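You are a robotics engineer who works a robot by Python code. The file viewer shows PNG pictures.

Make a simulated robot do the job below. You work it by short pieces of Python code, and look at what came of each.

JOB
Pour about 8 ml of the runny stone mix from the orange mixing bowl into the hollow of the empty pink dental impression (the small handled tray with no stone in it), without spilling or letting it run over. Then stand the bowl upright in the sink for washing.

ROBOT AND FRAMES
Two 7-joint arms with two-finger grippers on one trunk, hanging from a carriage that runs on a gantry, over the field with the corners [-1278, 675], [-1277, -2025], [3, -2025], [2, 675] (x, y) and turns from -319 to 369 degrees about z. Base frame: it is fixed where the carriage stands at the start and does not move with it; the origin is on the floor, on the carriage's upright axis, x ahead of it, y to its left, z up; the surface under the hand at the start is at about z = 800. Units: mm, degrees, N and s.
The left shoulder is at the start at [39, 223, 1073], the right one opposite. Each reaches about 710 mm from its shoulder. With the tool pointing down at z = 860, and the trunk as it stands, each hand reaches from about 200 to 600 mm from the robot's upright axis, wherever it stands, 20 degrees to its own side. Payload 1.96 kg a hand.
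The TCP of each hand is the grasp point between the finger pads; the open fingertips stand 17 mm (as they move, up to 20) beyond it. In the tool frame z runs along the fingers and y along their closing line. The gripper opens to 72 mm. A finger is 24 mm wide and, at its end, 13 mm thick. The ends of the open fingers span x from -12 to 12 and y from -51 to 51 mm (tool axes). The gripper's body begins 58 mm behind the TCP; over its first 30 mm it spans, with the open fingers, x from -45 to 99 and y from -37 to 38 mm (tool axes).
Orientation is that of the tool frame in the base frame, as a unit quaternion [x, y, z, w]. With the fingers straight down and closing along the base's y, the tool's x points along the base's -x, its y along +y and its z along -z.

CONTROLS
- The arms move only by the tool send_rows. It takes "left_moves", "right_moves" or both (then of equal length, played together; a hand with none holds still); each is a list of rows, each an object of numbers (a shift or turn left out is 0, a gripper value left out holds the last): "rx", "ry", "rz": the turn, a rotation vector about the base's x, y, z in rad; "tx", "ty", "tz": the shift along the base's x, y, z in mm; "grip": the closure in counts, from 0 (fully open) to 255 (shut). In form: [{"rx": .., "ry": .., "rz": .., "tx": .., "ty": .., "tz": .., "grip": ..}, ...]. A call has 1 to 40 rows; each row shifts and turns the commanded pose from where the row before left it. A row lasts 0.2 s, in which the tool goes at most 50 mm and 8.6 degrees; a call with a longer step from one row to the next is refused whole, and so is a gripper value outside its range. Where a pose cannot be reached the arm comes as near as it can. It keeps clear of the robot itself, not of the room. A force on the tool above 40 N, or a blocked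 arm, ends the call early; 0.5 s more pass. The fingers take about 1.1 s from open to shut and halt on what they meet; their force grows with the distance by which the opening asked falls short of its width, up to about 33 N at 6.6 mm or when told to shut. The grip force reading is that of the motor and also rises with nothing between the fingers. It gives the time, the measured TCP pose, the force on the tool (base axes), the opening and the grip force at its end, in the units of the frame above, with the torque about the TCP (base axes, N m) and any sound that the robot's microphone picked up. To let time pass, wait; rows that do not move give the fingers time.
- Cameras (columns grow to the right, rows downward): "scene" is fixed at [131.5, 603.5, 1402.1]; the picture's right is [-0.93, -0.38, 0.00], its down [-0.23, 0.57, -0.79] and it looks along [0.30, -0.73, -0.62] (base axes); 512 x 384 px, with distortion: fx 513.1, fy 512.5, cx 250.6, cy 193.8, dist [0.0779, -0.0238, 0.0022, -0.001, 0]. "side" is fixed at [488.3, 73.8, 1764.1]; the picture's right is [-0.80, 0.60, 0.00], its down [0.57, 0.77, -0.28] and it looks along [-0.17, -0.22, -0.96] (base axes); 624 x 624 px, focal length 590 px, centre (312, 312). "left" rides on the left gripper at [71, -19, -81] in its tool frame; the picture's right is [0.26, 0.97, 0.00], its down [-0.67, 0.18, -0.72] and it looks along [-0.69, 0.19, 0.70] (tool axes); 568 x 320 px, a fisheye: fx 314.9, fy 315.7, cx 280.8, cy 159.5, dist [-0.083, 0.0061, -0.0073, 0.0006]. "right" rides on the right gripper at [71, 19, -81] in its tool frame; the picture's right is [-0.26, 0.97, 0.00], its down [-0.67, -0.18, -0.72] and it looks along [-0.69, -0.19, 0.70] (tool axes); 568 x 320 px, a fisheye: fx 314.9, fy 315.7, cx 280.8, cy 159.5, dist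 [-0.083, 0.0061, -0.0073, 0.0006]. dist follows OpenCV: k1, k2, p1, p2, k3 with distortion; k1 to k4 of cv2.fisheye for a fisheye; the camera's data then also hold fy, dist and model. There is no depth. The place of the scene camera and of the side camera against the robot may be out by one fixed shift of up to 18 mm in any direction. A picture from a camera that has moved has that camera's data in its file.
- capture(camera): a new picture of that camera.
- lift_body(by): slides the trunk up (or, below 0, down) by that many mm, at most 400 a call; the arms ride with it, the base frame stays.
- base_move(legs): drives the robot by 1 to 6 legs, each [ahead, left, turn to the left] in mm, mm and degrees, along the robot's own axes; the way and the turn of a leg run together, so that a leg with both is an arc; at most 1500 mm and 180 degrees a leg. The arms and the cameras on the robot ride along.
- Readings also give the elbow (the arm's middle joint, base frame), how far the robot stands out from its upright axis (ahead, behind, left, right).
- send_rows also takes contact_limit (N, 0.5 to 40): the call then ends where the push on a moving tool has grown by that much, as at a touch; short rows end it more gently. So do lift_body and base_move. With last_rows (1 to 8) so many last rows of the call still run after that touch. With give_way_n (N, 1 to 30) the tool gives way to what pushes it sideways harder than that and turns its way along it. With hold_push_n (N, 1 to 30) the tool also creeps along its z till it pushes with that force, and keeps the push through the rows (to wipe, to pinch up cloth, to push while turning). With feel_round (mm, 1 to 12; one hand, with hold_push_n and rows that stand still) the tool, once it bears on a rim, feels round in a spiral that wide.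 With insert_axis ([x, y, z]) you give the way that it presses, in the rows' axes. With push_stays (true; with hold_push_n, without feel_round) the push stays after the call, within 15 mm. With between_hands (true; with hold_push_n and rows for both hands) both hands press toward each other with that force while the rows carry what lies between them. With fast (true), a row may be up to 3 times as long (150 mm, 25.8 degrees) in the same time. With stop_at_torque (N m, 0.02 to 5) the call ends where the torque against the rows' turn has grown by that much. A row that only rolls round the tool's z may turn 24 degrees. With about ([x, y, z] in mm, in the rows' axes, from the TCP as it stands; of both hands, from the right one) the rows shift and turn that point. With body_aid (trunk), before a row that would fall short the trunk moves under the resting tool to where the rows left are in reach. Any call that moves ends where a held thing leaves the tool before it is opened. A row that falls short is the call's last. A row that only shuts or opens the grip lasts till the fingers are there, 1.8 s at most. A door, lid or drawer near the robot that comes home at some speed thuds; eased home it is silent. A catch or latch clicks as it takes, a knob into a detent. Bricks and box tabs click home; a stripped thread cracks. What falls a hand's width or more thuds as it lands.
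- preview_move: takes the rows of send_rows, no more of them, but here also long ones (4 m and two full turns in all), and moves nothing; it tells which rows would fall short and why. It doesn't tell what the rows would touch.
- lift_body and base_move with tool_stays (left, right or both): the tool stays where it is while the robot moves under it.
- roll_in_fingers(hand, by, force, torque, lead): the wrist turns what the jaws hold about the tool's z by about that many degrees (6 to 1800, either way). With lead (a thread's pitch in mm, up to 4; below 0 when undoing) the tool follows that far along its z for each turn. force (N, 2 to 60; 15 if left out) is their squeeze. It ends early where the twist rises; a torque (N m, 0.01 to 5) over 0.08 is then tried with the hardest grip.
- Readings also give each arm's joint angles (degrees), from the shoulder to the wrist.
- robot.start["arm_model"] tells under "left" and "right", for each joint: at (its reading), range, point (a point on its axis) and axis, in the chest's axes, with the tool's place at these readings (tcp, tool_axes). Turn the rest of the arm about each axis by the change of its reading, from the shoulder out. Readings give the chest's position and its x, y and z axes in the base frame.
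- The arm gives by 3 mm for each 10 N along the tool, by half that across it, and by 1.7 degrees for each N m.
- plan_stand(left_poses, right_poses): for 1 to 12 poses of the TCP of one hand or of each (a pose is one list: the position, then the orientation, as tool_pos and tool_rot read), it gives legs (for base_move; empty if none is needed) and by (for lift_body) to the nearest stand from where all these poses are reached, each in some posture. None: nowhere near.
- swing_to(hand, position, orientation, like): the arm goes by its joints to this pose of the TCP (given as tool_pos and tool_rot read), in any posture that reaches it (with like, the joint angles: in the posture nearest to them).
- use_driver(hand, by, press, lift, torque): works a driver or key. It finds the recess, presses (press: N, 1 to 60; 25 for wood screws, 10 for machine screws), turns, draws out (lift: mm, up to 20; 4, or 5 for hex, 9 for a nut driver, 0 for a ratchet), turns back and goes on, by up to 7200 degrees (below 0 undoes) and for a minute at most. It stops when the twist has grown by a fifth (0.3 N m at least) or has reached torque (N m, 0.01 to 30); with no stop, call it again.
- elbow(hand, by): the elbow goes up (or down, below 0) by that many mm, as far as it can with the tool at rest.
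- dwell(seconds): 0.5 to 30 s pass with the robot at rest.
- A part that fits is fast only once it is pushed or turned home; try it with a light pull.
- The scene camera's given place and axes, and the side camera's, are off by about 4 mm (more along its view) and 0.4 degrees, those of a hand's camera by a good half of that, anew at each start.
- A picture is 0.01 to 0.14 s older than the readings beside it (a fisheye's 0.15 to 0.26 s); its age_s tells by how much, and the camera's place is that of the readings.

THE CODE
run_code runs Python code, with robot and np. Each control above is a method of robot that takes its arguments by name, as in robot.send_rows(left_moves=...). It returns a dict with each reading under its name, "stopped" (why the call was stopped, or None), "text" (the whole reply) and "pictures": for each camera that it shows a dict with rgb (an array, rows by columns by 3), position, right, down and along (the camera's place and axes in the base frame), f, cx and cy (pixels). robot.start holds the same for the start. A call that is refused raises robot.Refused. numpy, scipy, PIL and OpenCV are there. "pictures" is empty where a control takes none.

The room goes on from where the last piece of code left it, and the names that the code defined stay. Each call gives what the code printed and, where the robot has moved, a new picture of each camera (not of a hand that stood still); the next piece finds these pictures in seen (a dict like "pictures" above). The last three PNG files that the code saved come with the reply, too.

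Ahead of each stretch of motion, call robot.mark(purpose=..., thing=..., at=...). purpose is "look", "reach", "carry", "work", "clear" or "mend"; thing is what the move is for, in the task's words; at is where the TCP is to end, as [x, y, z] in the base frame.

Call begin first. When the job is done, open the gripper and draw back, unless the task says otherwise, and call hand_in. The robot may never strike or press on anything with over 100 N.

Request:
begin()

```text
The code runs in /workdir/runs/start0.
clock: 0.0
left_tool_pos: [312.1, -6.7, 1095.1]
left_tool_rot: [0.001, 1.0, -0.001, 0.0]
left_wrist_force: [-0.1, 1.0, 0.2]
left_wrist_torque: [0.03, 0.02, 0.0]
left_gripper_width: 71.8
left_gripper_force: 0.0
left_joint angles: [161.2, -4.2, 56.8, 89.8, 45.1, -70.8, 12.4]
left_elbow: [138.8, 178.4, 1311.5]
right_tool_pos: [331.2, -280.1, 1128.9]
right_tool_rot: [0.0, 1.0, -0.001, 0.0]
right_wrist_force: [0.6, -0.3, 0.3]
right_wrist_torque: [0.02, 0.01, 0.02]
right_gripper_width: 72.0
right_gripper_force: 0.0
right_joint angles: [169.4, 20.6, 26.2, 91.9, 83.6, -66.8, -59.0]
right_elbow: [107.9, -302.2, 1315.6]
trunk travel left (down, up): [-396.0, 444.0]
robot x, y, heading: [1.2, -0.4, -0.1]
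stands out: [380.0, 94.0, 282.0, 372.0]
chest position: [-1.9, 0.3, 1073.0]
chest axes: [[1.0, 0.0, 0.0], [0.0, 1.0, 0.0], [0.0, 0.0, 1.0]]
at 0 s; pictures: scene, right, left, side
```

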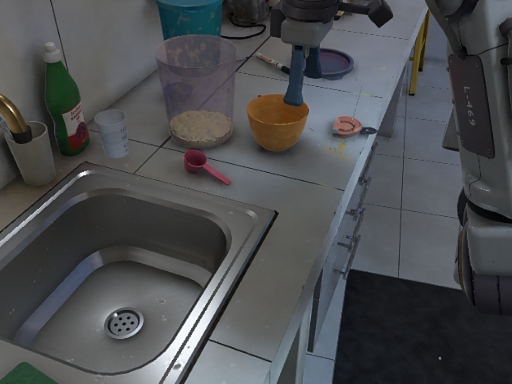

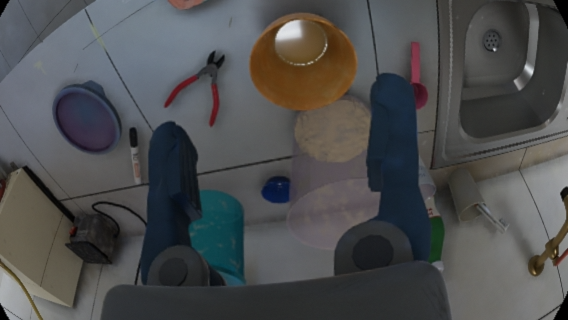

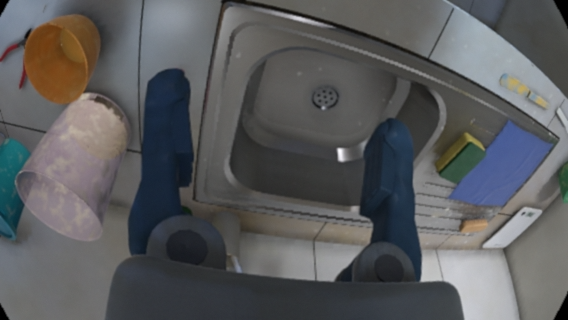

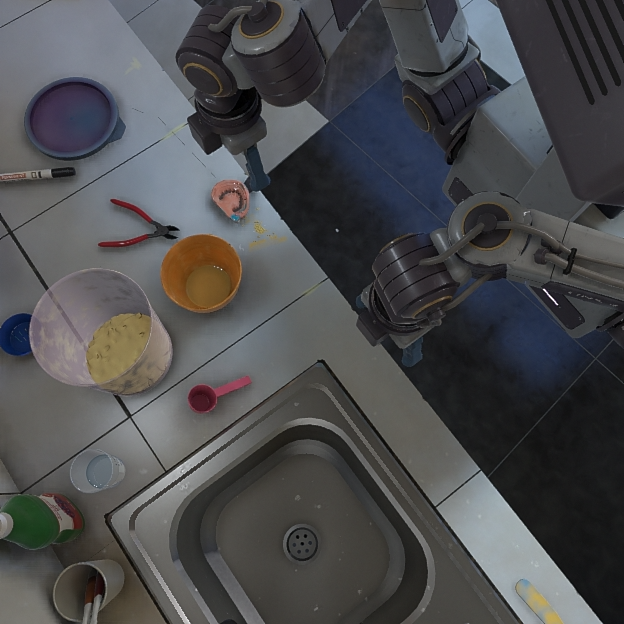

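```python
from PIL import Image
import cv2
S=robot.start
print(S.keys())
P=S['pictures']
for k,p in P.items():
    print(k,{a:(b if a!='rgb' else b.shape) for a,b in p.items()})
print(S['arm_model'])
def crop(p,box,sc,name):
    im=Image.fromarray(p['rgb']).crop(box); im=im.resize((int(im.width*sc),int(im.height*sc)),Image.LANCZOS); im.save(name)
crop(P['side'],(150,160,300,330),6,'a.png')
crop(P['scene'],(230,70,400,180),6,'b.png')
crop(P['right'],(150,0,380,130),4,'c.png')
```

```text
dict_keys(['stopped', 'text', 'clock', 'left_tool_pos', 'left_tool_rot', 'left_wrist_force', 'left_wrist_torque', 'left_gripper_width', 'left_gripper_force', 'left_joint angles', 'left_elbow', 'right_tool_pos', 'right_tool_rot', 'right_wrist_force', 'right_wrist_torque', 'right_gripper_width', 'right_gripper_force', 'right_joint angles', 'right_elbow', 'trunk travel left (down, up)', 'robot x, y, heading', 'stands out', 'chest position', 'chest axes', 'pictures', 'arm_model'])
scene {'position': array([ 131.5,  603.5, 1402.1]), 'right': array([-0.9264, -0.3765,  0.    ]), 'down': array([-0.233 ,  0.5733, -0.7855]), 'along': array([ 0.2958, -0.7277, -0.6189]), 'f': 513.1, 'cx': 250.6, 'cy': 193.8, 'fy': 512.5, 'dist': array([ 0.0779, -0.0238,  0.0022, -0.001 ,  0.    ]), 'model': 'radial', 'age_s': 0.09, 'rgb': (384, 512, 3)}
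right {'position': array([ 261.2, -261.9, 1210.2]), 'right': array([0.2604, 0.9655, 0.0015]), 'down': array([ 0.6752, -0.1831,  0.7145]), 'along': array([ 0.6901, -0.1851, -0.6996]), 'f': 314.9, 'cx': 280.8, 'cy': 159.5, 'fy': 315.7, 'dist': array([-0.083 ,  0.0061, -0.0073,  0.0006]), 'model': 'fisheye', 'age_s': 0.185, 'rgb': (320, 568, 3)}
left {'position': array([ 239.6,  -25.1, 1177.1]), 'right': array([-0.2597,  0.9657,  0.0018]), 'down': array([0.6742, 0.18  , 0.7164]), 'along': array([ 0.6915,  0.1873, -0.6977]), 'f': 314.9, 'cx': 280.8, 'cy': 159.5, 'fy': 315.7, 'dist': array([-0.083 ,  0.0061, -0.0073,  0.0006]), 'model': 'fisheye', 'age_s': 0.188, 'rgb': (320, 568, 3)}
side {'position': array([ 488.3,   73.8, 1764.1]), 'right': array([-0.8019,  0.5974,  0.    ]), 'down': array([ 0.5742,  0.7707, -0.2762]), 'along': array([-0.165 , -0.2215, -0.9611]), 'f': 589.9, 'cx': 312.0, 'cy': 312.0, 'age_s': 0.05, 'rgb': (624, 624, 3)}
{'left': {'at': [161.16, -4.2, 56.83, 89.85, 45.06, -70.83, 12.44], 'range': [[-66.0, 170.0], [-23.0, 147.0], [-147.0, 147.0], [2.0, 144.0], [-84.0, 84.0], [-115.0, 115.0], [-172.0, 172.0]], 'point': [[40.0, 157.9, 0.0], [40.0, 222.7, 0.0], [65.2, 217.0, 73.8], [137.8, 180.4, 239.5], [248.4, 8.1, 218.3], [312.4, -6.0, 195.5], [312.4, -6.0, 140.5]], 'axis': [[0.0, -1.0, 0.0], [-0.9464, 0.0, 0.323], [-0.3221, 0.0732, -0.9439], [0.8051, 0.5456, -0.2325], [0.3208, -0.071, 0.9445], [-0.2155, -0.9765, -0.0002], [0.0001, -0.0002, 1.0]], 'slides': [False, False, False, False, False, False, False], 'tcp': [312.4, -6.0, 22.5], 'tool_axes': [[-1.0, 0.0001, 0.0001], [0.0001, 1.0, 0.0002], [-0.0001, 0.0002, -1.0]]}, 'right': {'at': [169.41, 20.56, 26.16, 91.95, 83.6, -66.83, -58.98], 'range': [[-66.0, 170.0], [-23.0, 147.0], [-147.0, 147.0], [2.0, 144.0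], [-84.0, 84.0], [-115.0, 115.0], [-172.0, 172.0]], 'point': [[40.0, -157.9, 0.0], [40.0, -222.7, 0.0], [53.4, -250.1, 72.0], [110.1, -302.8, 239.5], [300.2, -225.5, 256.1], [333.1, -280.2, 228.8], [333.1, -280.2, 173.8]], 'axis': [[0.0, -1.0, 0.0], [0.983, 0.0, -0.1837], [0.172, -0.3513, 0.9203], [-0.3755, 0.8403, 0.3909], [-0.2028, 0.337, -0.9194], [-0.8568, -0.5156, 0.0], [0.0001, -0.0001, -1.0]], 'slides': [False, False, False, False, False, False, False], 'tcp': [333.1, -280.2, 55.8], 'tool_axes': [[-1.0, -0.0003, -0.0001], [-0.0003, 1.0, -0.0001], [0.0001, -0.0001, -1.0]]}}
at 0 s; pictures: a.png, b.png, c.png
```

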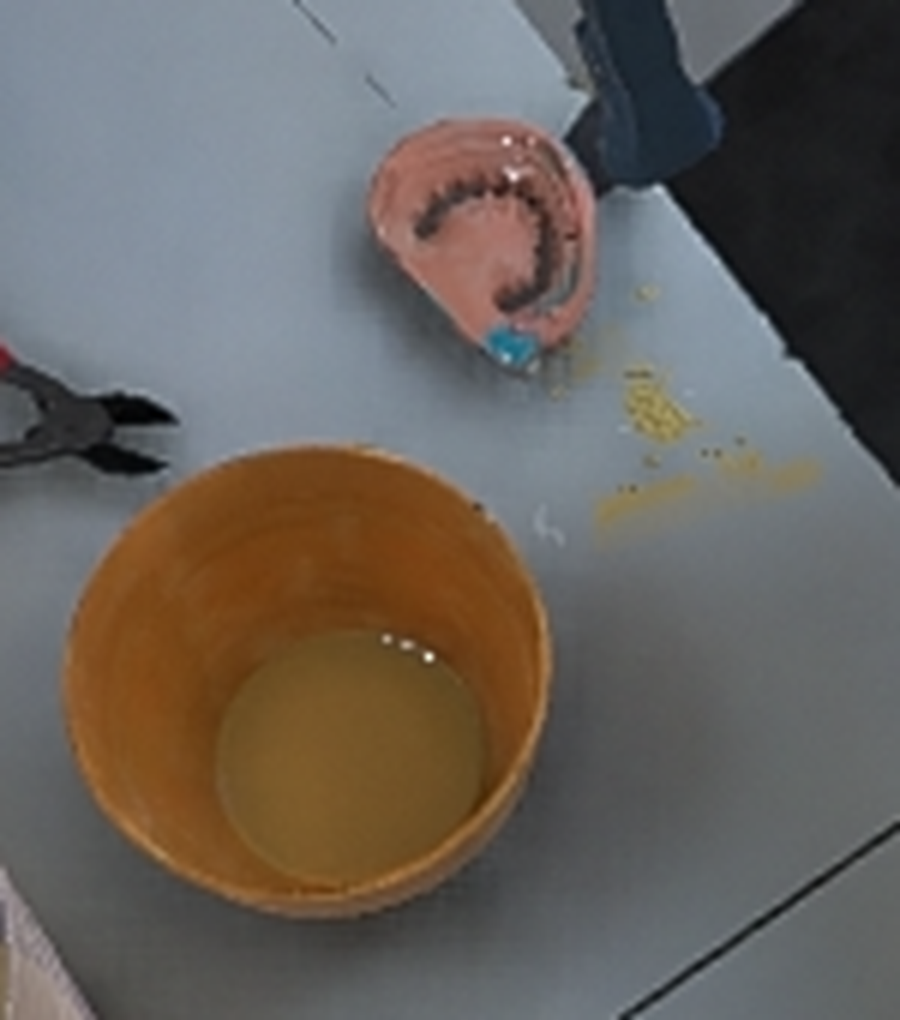

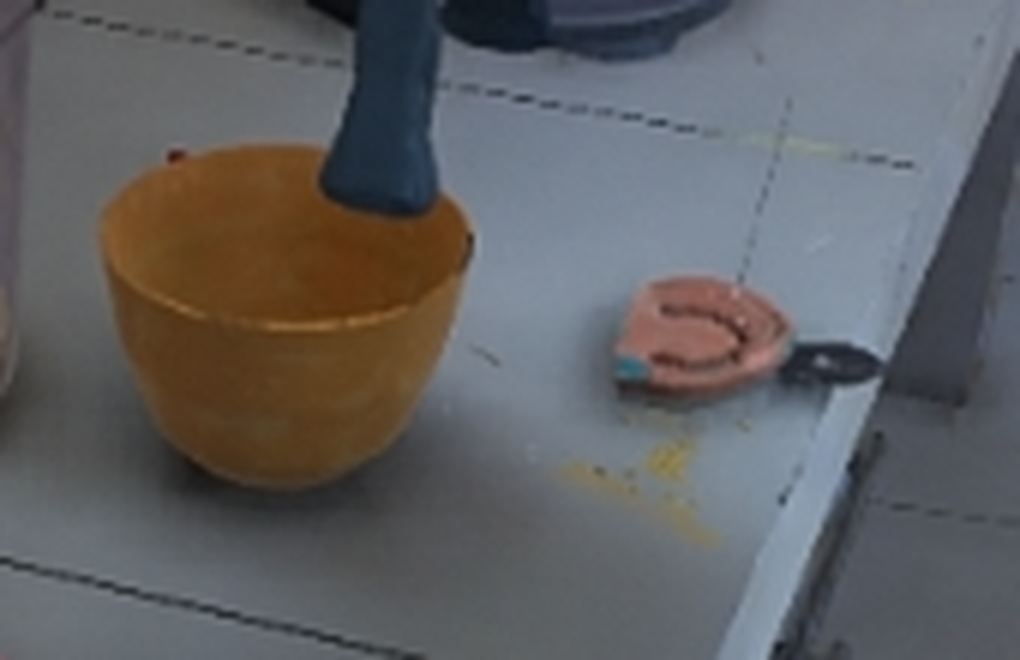

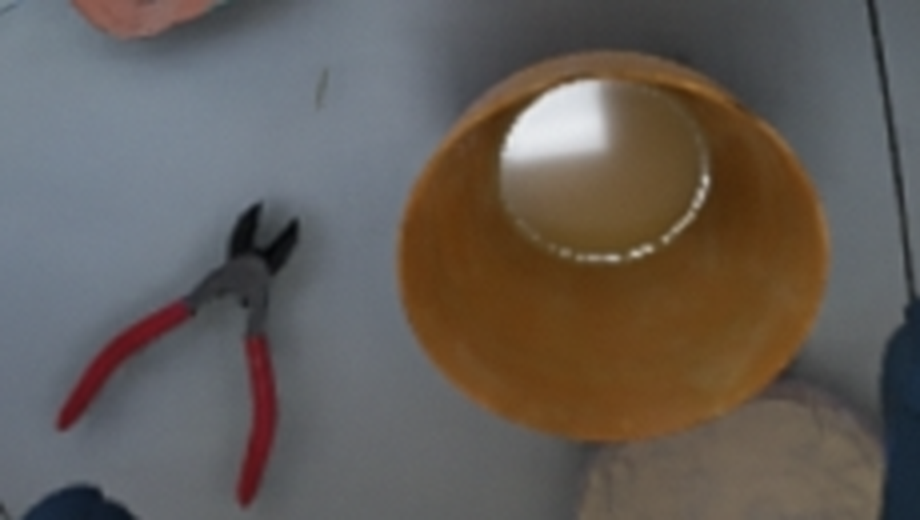

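```python
from scipy.optimize import least_squares
from scipy.spatial.transform import Rotation as Rot
def camR(p):
    R=np.array([p['right'],p['down'],p['along']],float)
    u,s,v=np.linalg.svd(R); return u@v
def proj(p,X):
    X=np.atleast_2d(np.array(X,float)); c=(X-p['position'])@camR(p).T
    x=c[:,0]/c[:,2]; y=c[:,1]/c[:,2]
    m=p.get('model'); fy=p.get('fy',p['f'])
    if m=='fisheye':
        rr=np.hypot(c[:,0],c[:,1]); th=np.arctan2(rr,c[:,2]); k=p['dist']
        td=th*(1+k[0]*th**2+k[1]*th**4+k[2]*th**6+k[3]*th**8)
        x=td*c[:,0]/np.maximum(rr,1e-9); y=td*c[:,1]/np.maximum(rr,1e-9)
    elif m=='radial':
        k1,k2,p1,p2,k3=p['dist']; r2=x*x+y*y; d=1+k1*r2+k2*r2**2+k3*r2**3
        x,y=x*d+2*p1*x*y+p2*(r2+2*x*x), y*d+p1*(r2+2*y*y)+2*p2*x*y
    return np.c_[p['f']*x+p['cx'],fy*y+p['cy']]
def ray(p,uv):
    uv=np.atleast_2d(np.array(uv,float)); fy=p.get('fy',p['f']); m=p.get('model')
    K=np.array([[p['f'],0,p['cx']],[0,fy,p['cy']],[0,0,1]])
    if m=='fisheye':
        x=(uv[:,0]-p['cx'])/p['f']; y=(uv[:,1]-p['cy'])/fy; td=np.hypot(x,y); k=p['dist']; th=td.copy()
        for i in range(30):
            th-= (th*(1+k[0]*th**2+k[1]*th**4+k[2]*th**6+k[3]*th**8)-td)/(1+3*k[0]*th**2+5*k[1]*th**4+7*k[2]*th**6+9*k[3]*th**8)
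        d=np.c_[np.sin(th)*x/np.maximum(td,1e-9),np.sin(th)*y/np.maximum(td,1e-9),np.cos(th)]
    else:
        n=cv2.undistortPoints(uv.reshape(-1,1,2),K,np.array(p['dist'],float) if m else None).reshape(-1,2)
        d=np.c_[n,np.ones(len(n))]
    d=d@camR(p); return d/np.linalg.norm(d,axis=1,keepdims=True)
def atz(p,uv,z):
    d=ray(p,uv); t=(z-p['position'][2])/d[:,2]; return p['position']+d*t[:,None]
def tri(obs):
    A=np.zeros((3,3)); b=np.zeros(3); L=[]
    for p,uv in obs:
        d=ray(p,uv)[0]; M=np.eye(3)-np.outer(d,d); A+=M; b+=M@p['position']; L.append((M,p['position']))
    X=np.linalg.solve(A,b); return X,[float(np.linalg.norm(M@(X-o)).round(1)) for M,o in L]
np.set_printoptions(precision=2,suppress=True,linewidth=160)
def unc(box,sc,pts): return (np.array(pts,float))/sc+np.array(box[:2])-0.5
from PIL import ImageDraw
def show(p,box,sc,name,curves=(),grid=0,gain=1.0):
    im=Image.fromarray(np.clip(p['rgb'].astype(float)*gain,0,255).astype(np.uint8)).crop(box); im=im.resize((int(im.width*sc),int(im.height*sc)),Image.BICUBIC)
    d=ImageDraw.Draw(im); cols=['cyan','red','lime','magenta','white','yellow']
    for i,c in enumerate(curves):
        uv=(proj(p,c)+0.5-np.array(box[:2]))*sc
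        for u,v in uv: d.ellipse([u-1,v-1,u+1,v+1],fill=cols[i%6])
    im.save(name)
# averaged pictures
def avg(cam,n=6):
    L=[robot.capture(camera=cam)['pictures'][cam] for i in range(n)]
    p=dict(L[-1]); p['rgb']=np.mean([l['rgb'].astype(float) for l in L],0).round().astype(np.uint8); return p
P0={c:avg(c,6) for c in ['scene','side','left','right']}
print('drain',tri([(P['left'],(325,97)),(P['right'],(491.5,40.5))]),tri([(P['side'],(300.5,543.5)),(P['scene'],(124,323))]))
show(P0['left'],(0,0,150,130),7,'a.png',gain=1.4)
show(P0['right'],(140,0,440,130),4,'b.png',gain=1.4)
show(P0['side'],(80,160,340,430),4,'c.png',gain=1.4)
print(robot.capture(camera='side')['text'])
```

```text
drain (array([565.65, 157.23, 647.55]), [0.9, 0.9]) (array([566.04, 145.06, 642.44]), [2.4, 2.4])
taken
at 0 s; pictures: a.png, b.png, c.png
```

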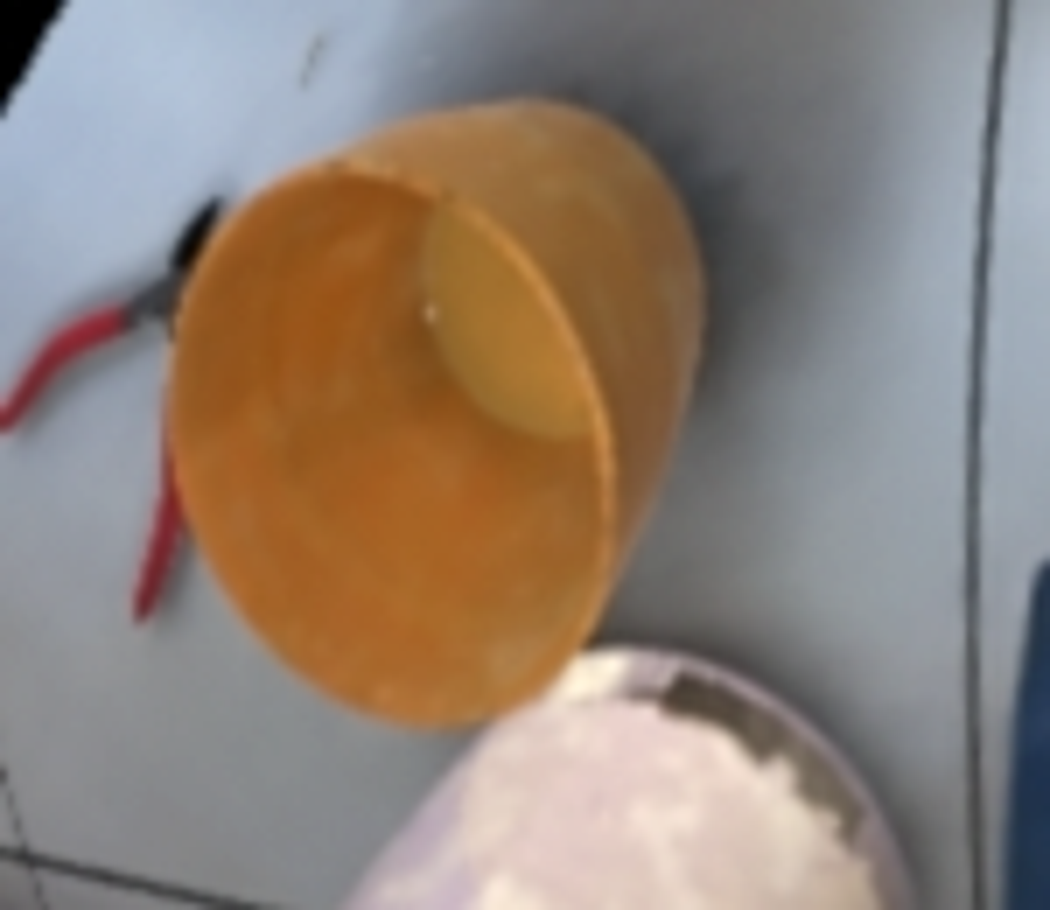

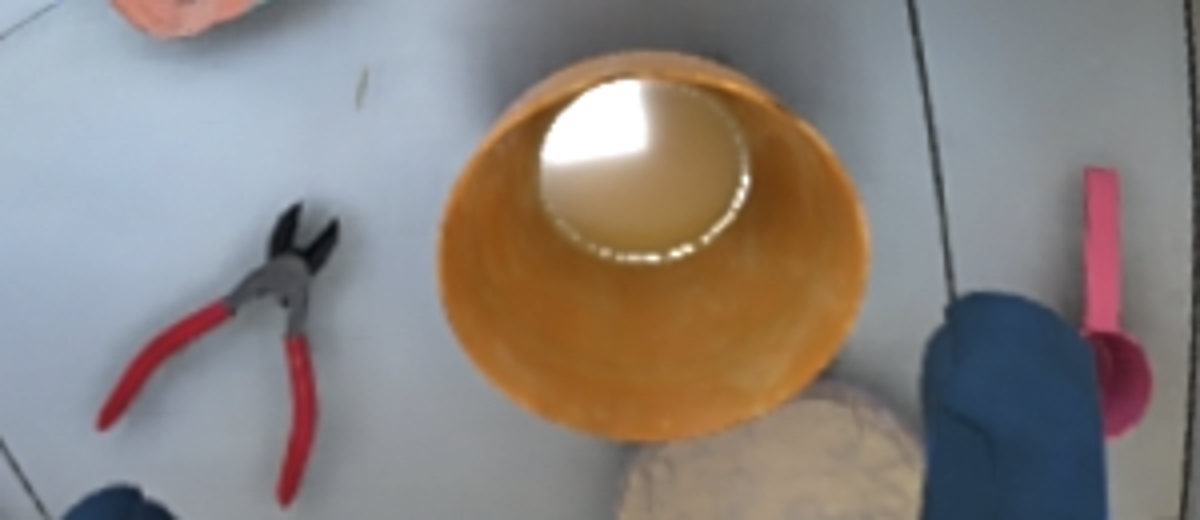

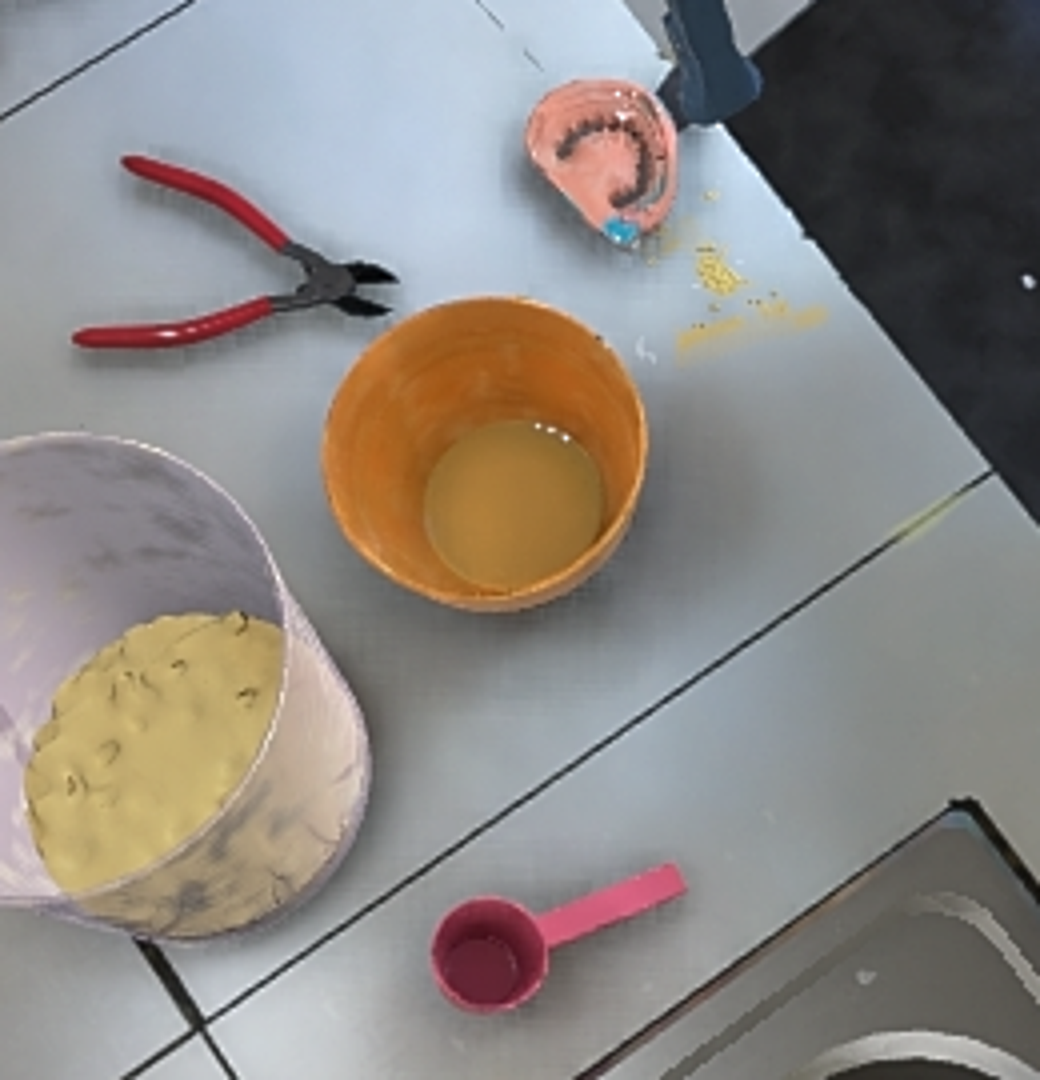

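```python
def tiles(items,name,half=14,sc=10,ncol=4,gain=1.4):
    W=2*half*sc; n=len(items); out=Image.new('RGB',(W*ncol,W*((n+ncol-1)//ncol)))
    for i,(lab,p,uv) in enumerate(items):
        M=np.array([[1/sc,0,uv[0]-half+0.5/sc],[0,1/sc,uv[1]-half+0.5/sc]])
        t=cv2.warpAffine(p['rgb'],M,(W,W),flags=cv2.INTER_CUBIC|cv2.WARP_INVERSE_MAP)
        t=Image.fromarray(np.clip(t*gain,0,255).astype(np.uint8)); d=ImageDraw.Draw(t)
        d.line([W/2-8,W/2,W/2+8,W/2],fill='cyan'); d.line([W/2,W/2-8,W/2,W/2+8],fill='cyan'); d.text((3,3),lab+' %.1f %.1f'%tuple(uv),fill='yellow')
        out.paste(t,((i%ncol)*W,(i//ncol)*W))
    out.save(name)
LM={'drain':{'left':(325,97),'right':(491.5,40.5),'side':(300.5,543.5),'scene':(124,323)},
'sinkback':{'left':(194,199),'right':(431,168),'side':(105,516),'scene':(85,161)},
'sinkfront':{'left':(222,2),'side':(321,360),'scene':(277,211)},
'scoopend':{'right':(414.8,41.5),'side':(249.5,379),'scene':(229,182)},
'plA':{'right':(164.5,106.5),'side':(110.5,199.5)},
'plB':{'right':(210.7,125.5),'side':(98.5,244),'left':(19.6,88)},
'cross':{'side':(130,416),'scene':(160,146),'left':(140,152)},
'pltip':{'right':(215,50),'side':(179.3,229.5)},
'markertip':{'right':(132,127),'side':(75,172)},
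}
it=[(k+' '+c,P0[c],uv) for k,v in LM.items() for c,uv in v.items()]
tiles(it[:14],'a.png'); tiles(it[14:],'b.png')
```

```text
at 0 s; pictures: a.png, b.png
```

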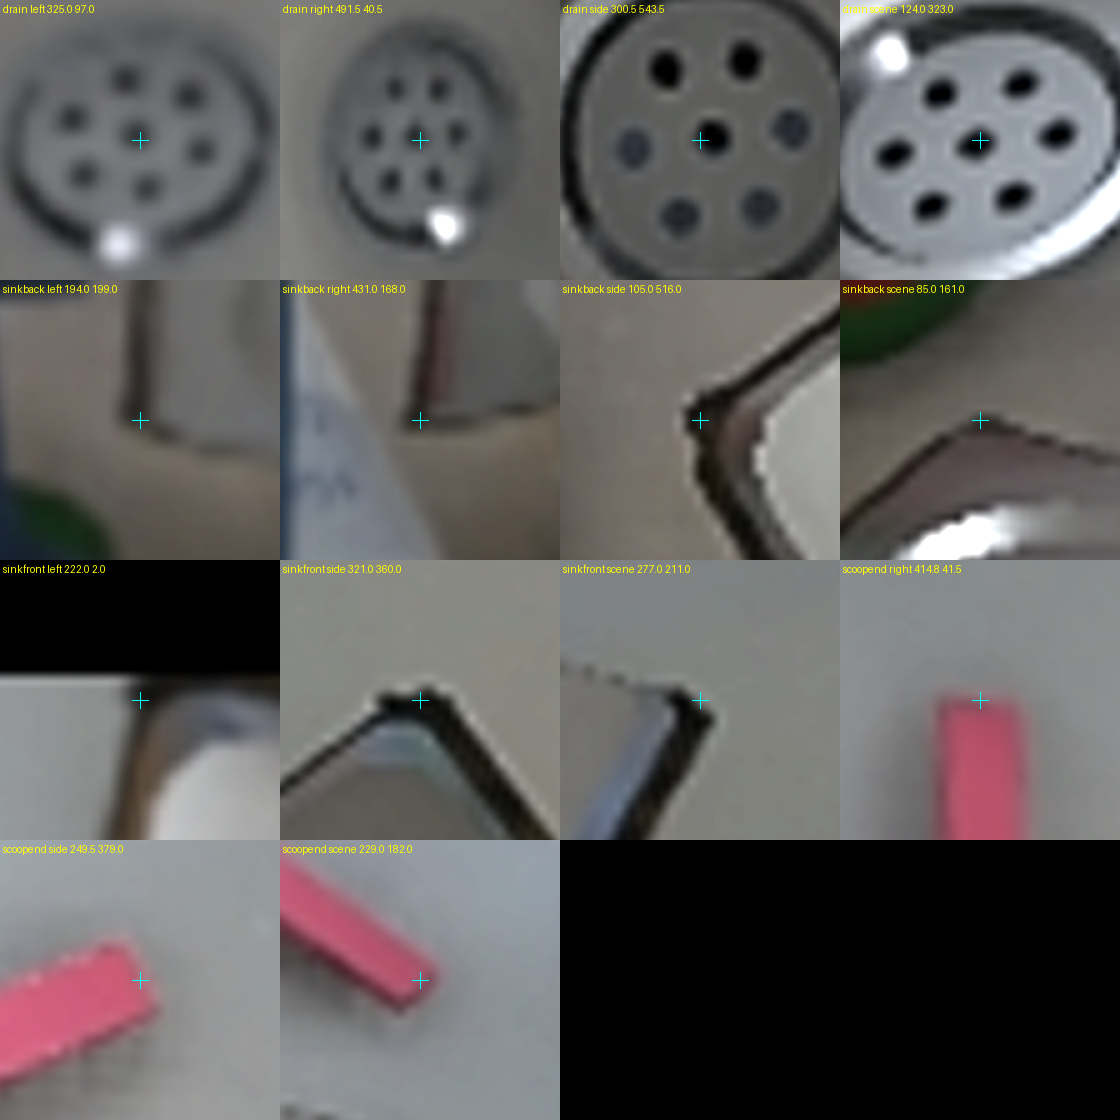

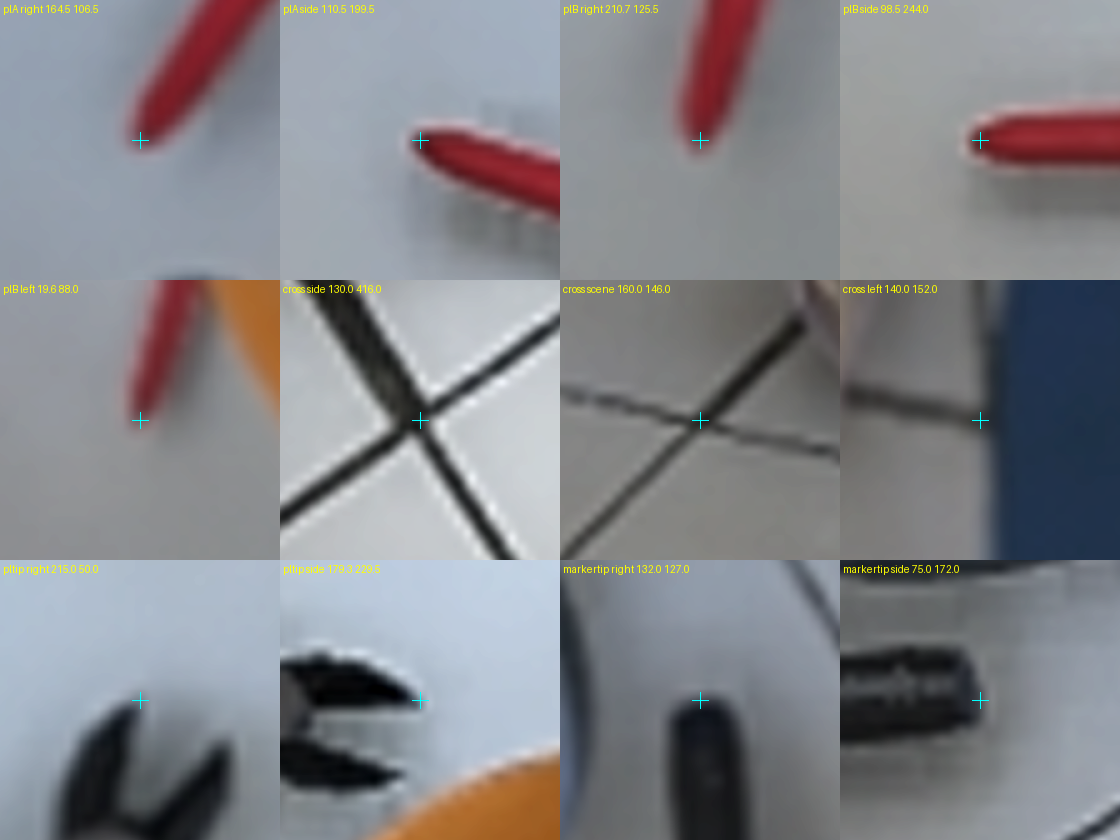

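```python
LM={'drain':{'left':(324.6,96.4),'right':(490.9,40.0),'side':(301.8,543.2),'scene':(123.5,323.4)},
'sinkback':{'left':(192.8,199),'right':(429.8,168.6),'side':(104.5,515.7),'scene':(85,160.8)},
'sinkfront':{'side':(320.5,360),'scene':(276.2,211)},
'scoopend':{'right':(414.7,41.4),'side':(249.7,378.3),'scene':(229,182.6)},
'plA':{'right':(164.5,106.8),'side':(110.3,199.5)},
'plB':{'right':(210.6,126.2),'side':(98.0,244),'left':(19.6,88.3)},
'cross':{'side':(129.6,416),'scene':(160.3,146.2)},
'pltip':{'right':(214.8,50.3),'side':(179.3,229.5)},
'pltip2':{'right':(224,54),'side':(177.6,237)},
'markertip':{'right':(132.3,127.2),'side':(74.3,170.5)},
}
rimpts={'side':unc((150,160),6,[(66,680),(85,600),(135,523),(215,465),(330,443),(405,458),(478,505),(530,580),(551,665),(538,740),(490,815),(420,873),(330,900),(240,893),(160,858),(92,785)]),
'scene':unc((230,70),6,[(98,232),(125,188),(190,155),(270,143),(330,148),(450,198),(472,240),(452,282),(380,320),(290,330),(200,318),(125,280)]),
'right':unc((140,0),4,[(438,262),(452,195),(495,135),(560,88),(640,68),(720,78),(800,120),(852,185),(870,260),(850,335),(790,400),(720,432),(650,441),(570,428),(500,388),(455,330)]),
'left':unc((0,0),7,[(168,400),(182,300),(235,212),(330,162),(430,180),(520,250),(590,360),(617,470),(605,600),(545,685),(430,728),(330,695),(240,610),(185,500)])}
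poolpts={'side':unc((150,160),6,[(217,765),(240,690),(295,643),(360,630),(430,655),(475,710),(487,770),(230,820),(275,870)]),
'right':unc((140,0),4,[(539,170),(555,120),(600,85),(700,95),(740,140),(750,180),(725,230),(680,256),(640,261),(590,246),(555,215)]),
'left':unc((0,0),7,[(420,260),(430,325),(470,390),(520,428),(570,438),(432,215)])}
cams=['left','right','side','scene']
def adj(p,dp,dr):
    q=dict(p); R=Rot.from_rotvec(np.radians(dr)); q['position']=p['position']+dp
    for k in ['right','down','along']: q[k]=R.apply(p[k])
    return q
names=list(LM)
X0=np.array([tri([(P0[c],uv) for c,uv in LM[n].items()])[0] for n in names])
def unpack(x):
    sh=x[24:27]; C={c:adj(P0[c],x[i*6:i*6+3]+(sh if i>1 else 0),x[i*6+3:i*6+6]) for i,c in enumerate(cams)}
    return C,x[27:31],x[31:35],x[35:].reshape(-1,3)
def res(x):
    C,rim,pool,X=unpack(x); r=[]
    for i,c in enumerate(cams):
        s=(1.3,0.15) if i<2 else (2.5,0.25)
        r+=list(x[i*6:i*6+3]/s[0])+list(x[i*6+3:i*6+6]/s[1])
    r+=list(x[24:27]/9)
    for n,Xi in zip(names,X):
        for c,uv in LM[n].items(): r+=list((proj(C[c],Xi)[0]-uv)/(0.3 if n in('drain','cross') else 0.6))
    for pts,cc in((rimpts,rim),(poolpts,pool)):
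        for c,uv in pts.items():
            Q=atz(C[c],uv,cc[2]); r+=list((np.hypot(Q[:,0]-cc[0],Q[:,1]-cc[1])-cc[3])/1.5)
    return np.array(r)
x0=np.r_[np.zeros(27),440,-265,890,60,440,-265,820,38,X0.ravel()]
f=least_squares(res,x0); C0,rim,pool,X=unpack(f.x); calx=f.x.copy()
print(f.cost,f.x[:24].reshape(4,6),f.x[24:27]); print('rim',rim,'pool',pool)
for n,Xi in zip(names,X): print(n,Xi)
for c,uv in rimpts.items():
    Q=atz(C0[c],uv,rim[2]); print(c,[(int(np.degrees(np.arctan2(q[1]-rim[1],q[0]-rim[0]))),round(float(np.hypot(*(q[:2]-rim[:2]))),1)) for q in Q])
for c,uv in poolpts.items():
    Q=atz(C0[c],uv,pool[2]); print(c,[(int(np.degrees(np.arctan2(q[1]-pool[1],q[0]-pool[0]))),round(float(np.hypot(*(q[:2]-pool[:2]))),1)) for q in Q])
def circ(c,r,n=60):
    a=np.linspace(0,2*np.pi,n,endpoint=False); return np.array(c[:3])+np.c_[r*np.cos(a),r*np.sin(a),0*a]
cv=[circ(rim,rim[3]),circ(pool,pool[3]),circ([rim[0],rim[1],800],28)]
show(C0['scene'],(235,80,325,165),10,'a.png',cv,gain=1.5)
show(C0['left'],(10,0,120,115),8,'b.png',cv,gain=1.5)
show(C0['side'],(150,220,255,325),8,'c.png',cv,gain=1.5)
```

```text
15.877537656510135 [[ 0.71 -0.33  0.19 -0.03 -0.04  0.03]
 [-0.78  0.23 -0.21 -0.03  0.01 -0.03]
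 [-0.29  0.14  0.23  0.17  0.16  0.1 ]
 [ 0.53  0.21 -0.14  0.21  0.05  0.05]] [3.19 4.63 1.21]
rim [ 439.16 -281.66  883.1    64.21] pool [ 439.48 -281.86  812.     37.02]
drain [565.17 155.66 646.33]
sinkback [777.16 -69.71 798.29]
sinkfront [360.87 -66.53 799.36]
scoopend [ 473.57 -111.08  800.49]
plA [ 489.16 -525.09  802.56]
plB [ 551.16 -463.12  804.33]
cross [ 665.1  -177.29  797.42]
pltip [ 421.56 -403.63  800.41]
pltip2 [ 431.75 -392.94  800.68]
markertip [ 511.81 -616.42  797.75]
side [(-33, 63.7), (-54, 63.3), (-77, 63.8), (-101, 64.7), (-128, 64.9), (-147, 64.7), (-169, 63.8), (167, 63.2), (144, 64.3), (125, 64.6), (104, 64.0), (83, 64.6), (61, 64.1), (40, 63.2), (18, 63.1), (-6, 63.5)]
scene [(21, 64.5), (-7, 63.8), (-38, 64.8), (-65, 65.5), (-84, 64.2), (-135, 63.2), (-162, 63.6), (170, 63.9), (138, 65.1), (111, 64.8), (84, 64.8), (52, 63.9)]
right [(-107, 64.4), (-127, 64.1), (-148, 63.6), (-168, 64.5), (170, 64.6), (151, 63.8), (127, 63.2), (103, 63.2), (79, 64.1), (55, 64.8), (28, 64.9), (5, 64.7), (-14, 64.5), (-38, 64.6), (-62, 64.5), (-85, 64.3)]
left [(-100, 64.5), (-123, 64.8), (-148, 64.4), (-176, 64.3), (159, 64.1), (135, 64.3), (112, 65.1), (92, 64.9), (65, 64.7), (39, 63.4), (5, 64.5), (-22, 64.3), (-51, 63.7), (-78, 63.8)]
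side [(-32, 37.9), (-67, 38.0), (-99, 38.2), (-127, 37.9), (-161, 37.0), (164, 37.3), (137, 39.0), (-6, 38.3), (23, 39.2)]
right [(-106, 35.8), (-138, 36.3), (-170, 36.7), (134, 35.4), (97, 35.4), (72, 37.1), (38, 36.9), (7, 36.2), (-15, 35.8), (-46, 34.8), (-75, 34.9)]
left [(-99, 38.4), (-74, 37.3), (-42, 36.2), (-14, 37.1), (8, 37.8), (-118, 37.7)]
at 0 s; pictures: a.png, b.png, c.png
```

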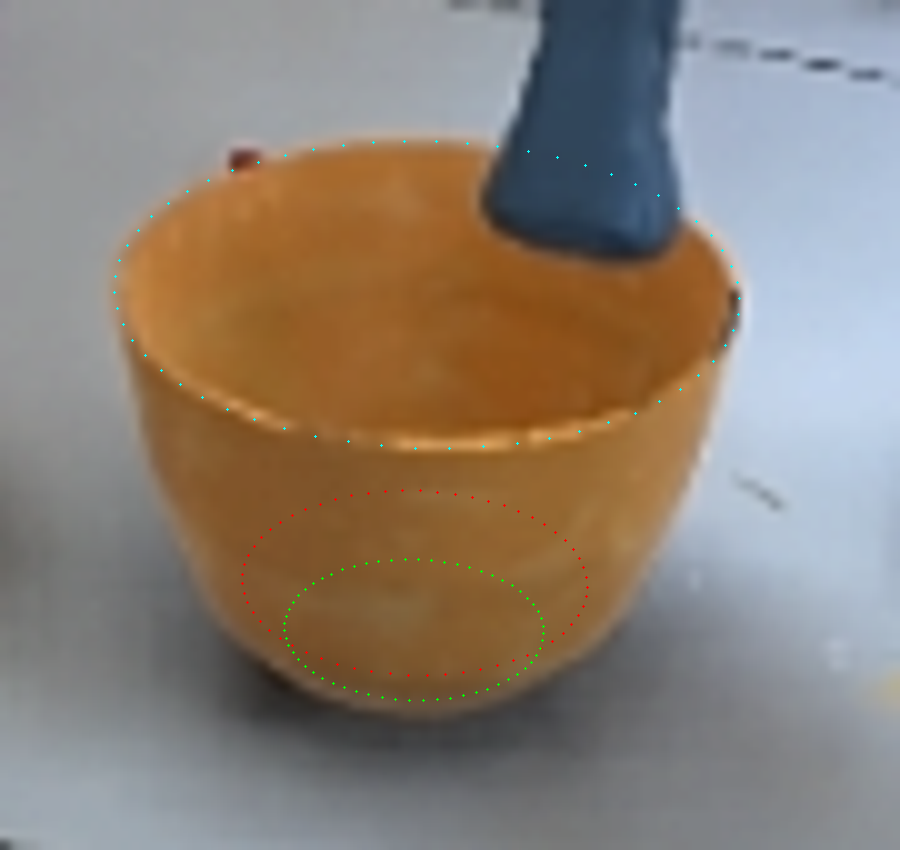

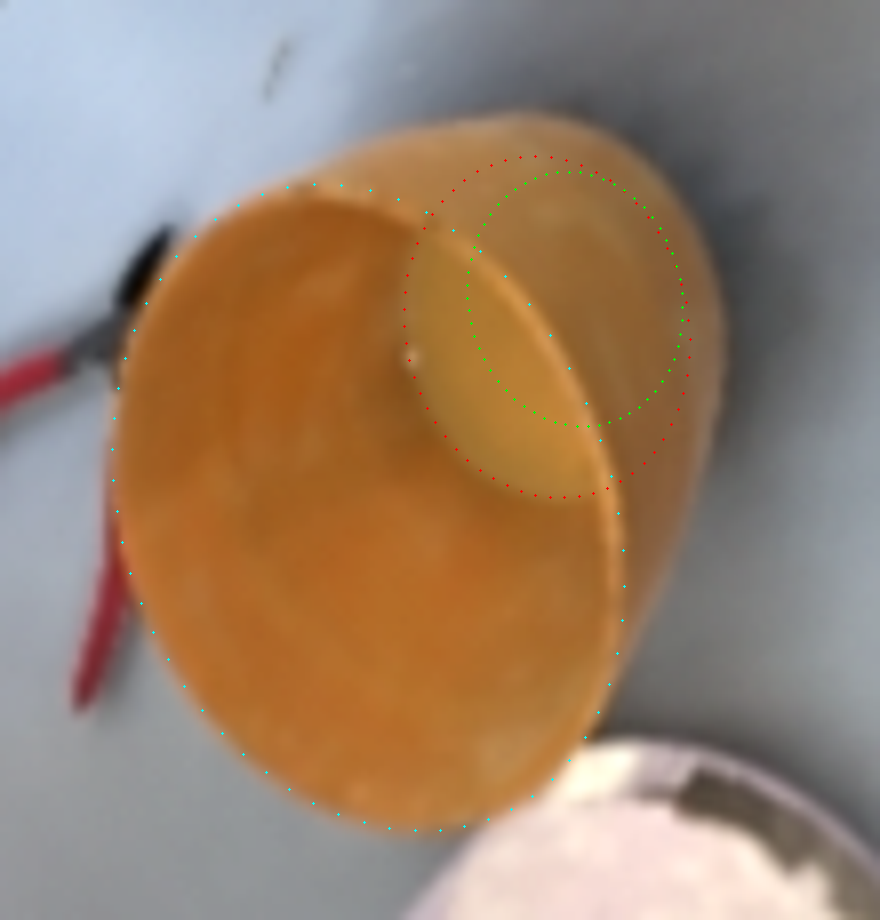

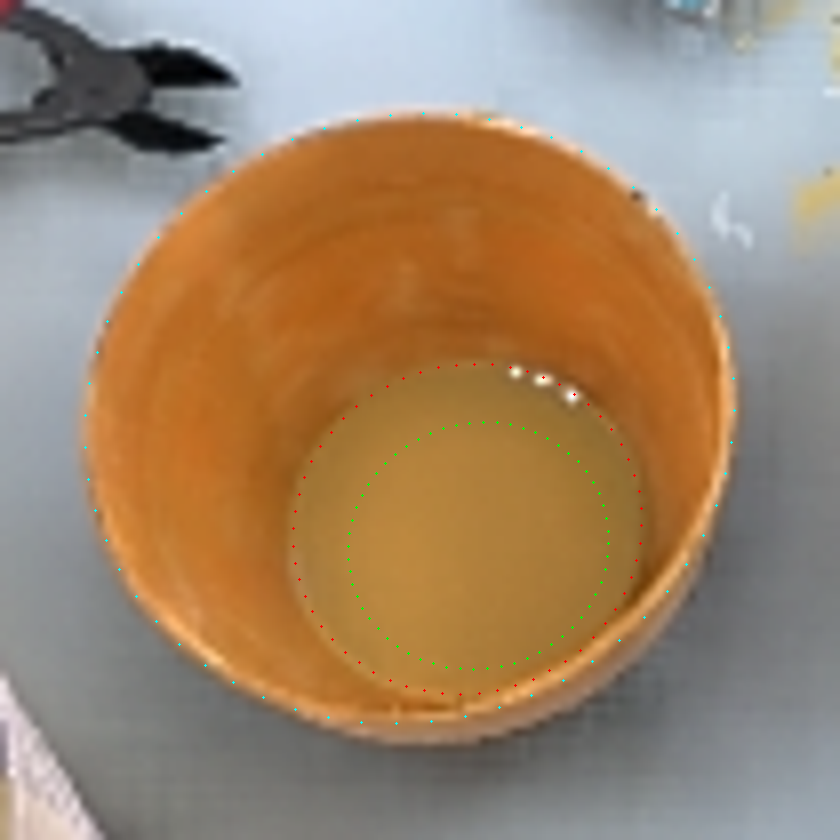

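```python
# outer profile from silhouettes: largest circle at each height that stays inside the orange mask
def omask(p,up=6,box=None):
    im=cv2.resize(p['rgb'][box[1]:box[3],box[0]:box[2]],None,fx=up,fy=up,interpolation=cv2.INTER_CUBIC).astype(float)
    return im
sil={'scene':((235,80),10,[(113,290),(128,360),(138,430),(160,500),(190,570),(220,625),(260,665),(310,698),(360,714),(420,719),(480,710),(540,683),(590,652),(625,615),(665,545),(700,470),(722,390),(740,305),(700,220),(420,135),(150,210)]),
'left':((10,0),8,[(300,180),(360,148),(430,124),(500,113),(550,115),(610,137),(670,190),(710,255),(727,330),(722,400),(700,490),(670,570),(625,660),(540,790),(420,832),(200,720),(112,480),(150,270)])}
from matplotlib.path import Path
```

```text
Traceback (most recent call last):
  File "code5", line 8, in <module>
    from matplotlib.path import Path
ModuleNotFoundError: No module named 'matplotlib'
at 0 s; pictures: none, as the robot has not moved
```

```python
for z in [797,799,802,806,812,818,825,835,845,855,865,875,883]:
    out=[]
    for c,(o,sc,pts) in sil.items():
        poly=unc(o,sc,pts).astype(np.float32)
        v=rim[:2]-C0[c]['position'][:2]; a0=np.arctan2(v[1],v[0])
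        for sgn in (1,-1):
            aa=a0+sgn*np.radians(np.linspace(85,180,40))
            for r in np.arange(15,70,0.25):
                uv=proj(C0[c],np.c_[rim[0]+r*np.cos(aa),rim[1]+r*np.sin(aa),z+0*aa])
                if min(cv2.pointPolygonTest(poly,(float(u),float(w)),True) for u,w in uv)<0: break
            out.append(r)
    print(z,np.array(out))
def ortho(p,cx,cy,z,half,sc,gain=1.4,step=10,marks=()):
    # picture: up=+x, left=+y
    n=int(2*half*sc); jj,ii=np.meshgrid(np.arange(n),np.arange(n))
    Xw=np.c_[(cx+half-(ii+.5)/sc).ravel(),(cy+half-(jj+.5)/sc).ravel(),np.full(n*n,z)]
    uv=proj(p,Xw).reshape(n,n,2).astype(np.float32)
    im=cv2.remap(p['rgb'],uv[...,0],uv[...,1],cv2.INTER_CUBIC)
    im=Image.fromarray(np.clip(im*gain,0,255).astype(np.uint8)); d=ImageDraw.Draw(im)
    for x in np.arange(np.ceil((cx-half)/step)*step,cx+half,step):
        d.text((0,(cx+half-x)*sc-5),'%d'%x,fill='yellow')
        for y in np.arange(np.ceil((cy-half)/step)*step,cy+half,step):
            u,v=(cy+half-y)*sc,(cx+half-x)*sc; d.ellipse([u-1,v-1,u+1,v+1],fill='cyan')
    for y in np.arange(np.ceil((cy-half)/step)*step,cy+half,step): d.text(((cy+half-y)*sc-12,0),'%d'%y,fill='yellow')
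    for m in marks:
        u,v=(cy+half-m[1])*sc,(cx+half-m[0])*sc; d.ellipse([u-3,v-3,u+3,v+3],outline='lime')
    return im
def hcat(ims,name):
    o=Image.new('RGB',(sum(i.width for i in ims),max(i.height for i in ims))); x=0
    for i in ims: o.paste(i,(x,0)); x+=i.width
    o.save(name)
for nm,a,b in [('blue',(512,345),(630,366)),('endA',(425,230),(665,311)),('endB',(505,300),(657,358)),('front',(535,200),(748,338))]:
    print(nm,tri([(C0['side'],unc((150,160),6,a)),(C0['scene'],unc((230,70),6,b))]))
hcat([ortho(C0[c],310,-380,812,55,6) for c in ['side','scene']],'a.png')
show(C0['side'],(203,172,258,228),16,'b.png',gain=1.4); show(C0['scene'],(325,108,382,145),18,'c.png',gain=1.4)
```

```text
797 [30.5 29.5 32.5 32.5]
799 [33.25 31.75 34.   34.  ]
802 [37.25 35.25 36.5  36.25]
806 [41.   39.5  39.5  39.25]
812 [45.5  45.   44.   43.75]
818 [48.25 48.5  48.25 48.  ]
825 [51.   51.25 51.   51.  ]
835 [54.75 55.   54.75 54.5 ]
845 [57.75 58.25 57.5  57.  ]
855 [60.25 60.5  59.5  59.  ]
865 [61.25 62.25 61.25 60.25]
875 [63.   63.25 62.   61.25]
883 [63.25 62.75 62.5  62.25]
blue (array([ 330.83, -359.89,  810.44]), [0.4, 0.4])
endA (array([ 329.89, -407.36,  807.84]), [0.3, 0.3])
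endB (array([ 323.94, -374.44,  807.29]), [0.7, 0.7])
front (array([ 297.03, -395.98,  809.26]), [1.0, 1.0])
at 0 s; pictures: a.png, b.png, c.png
```

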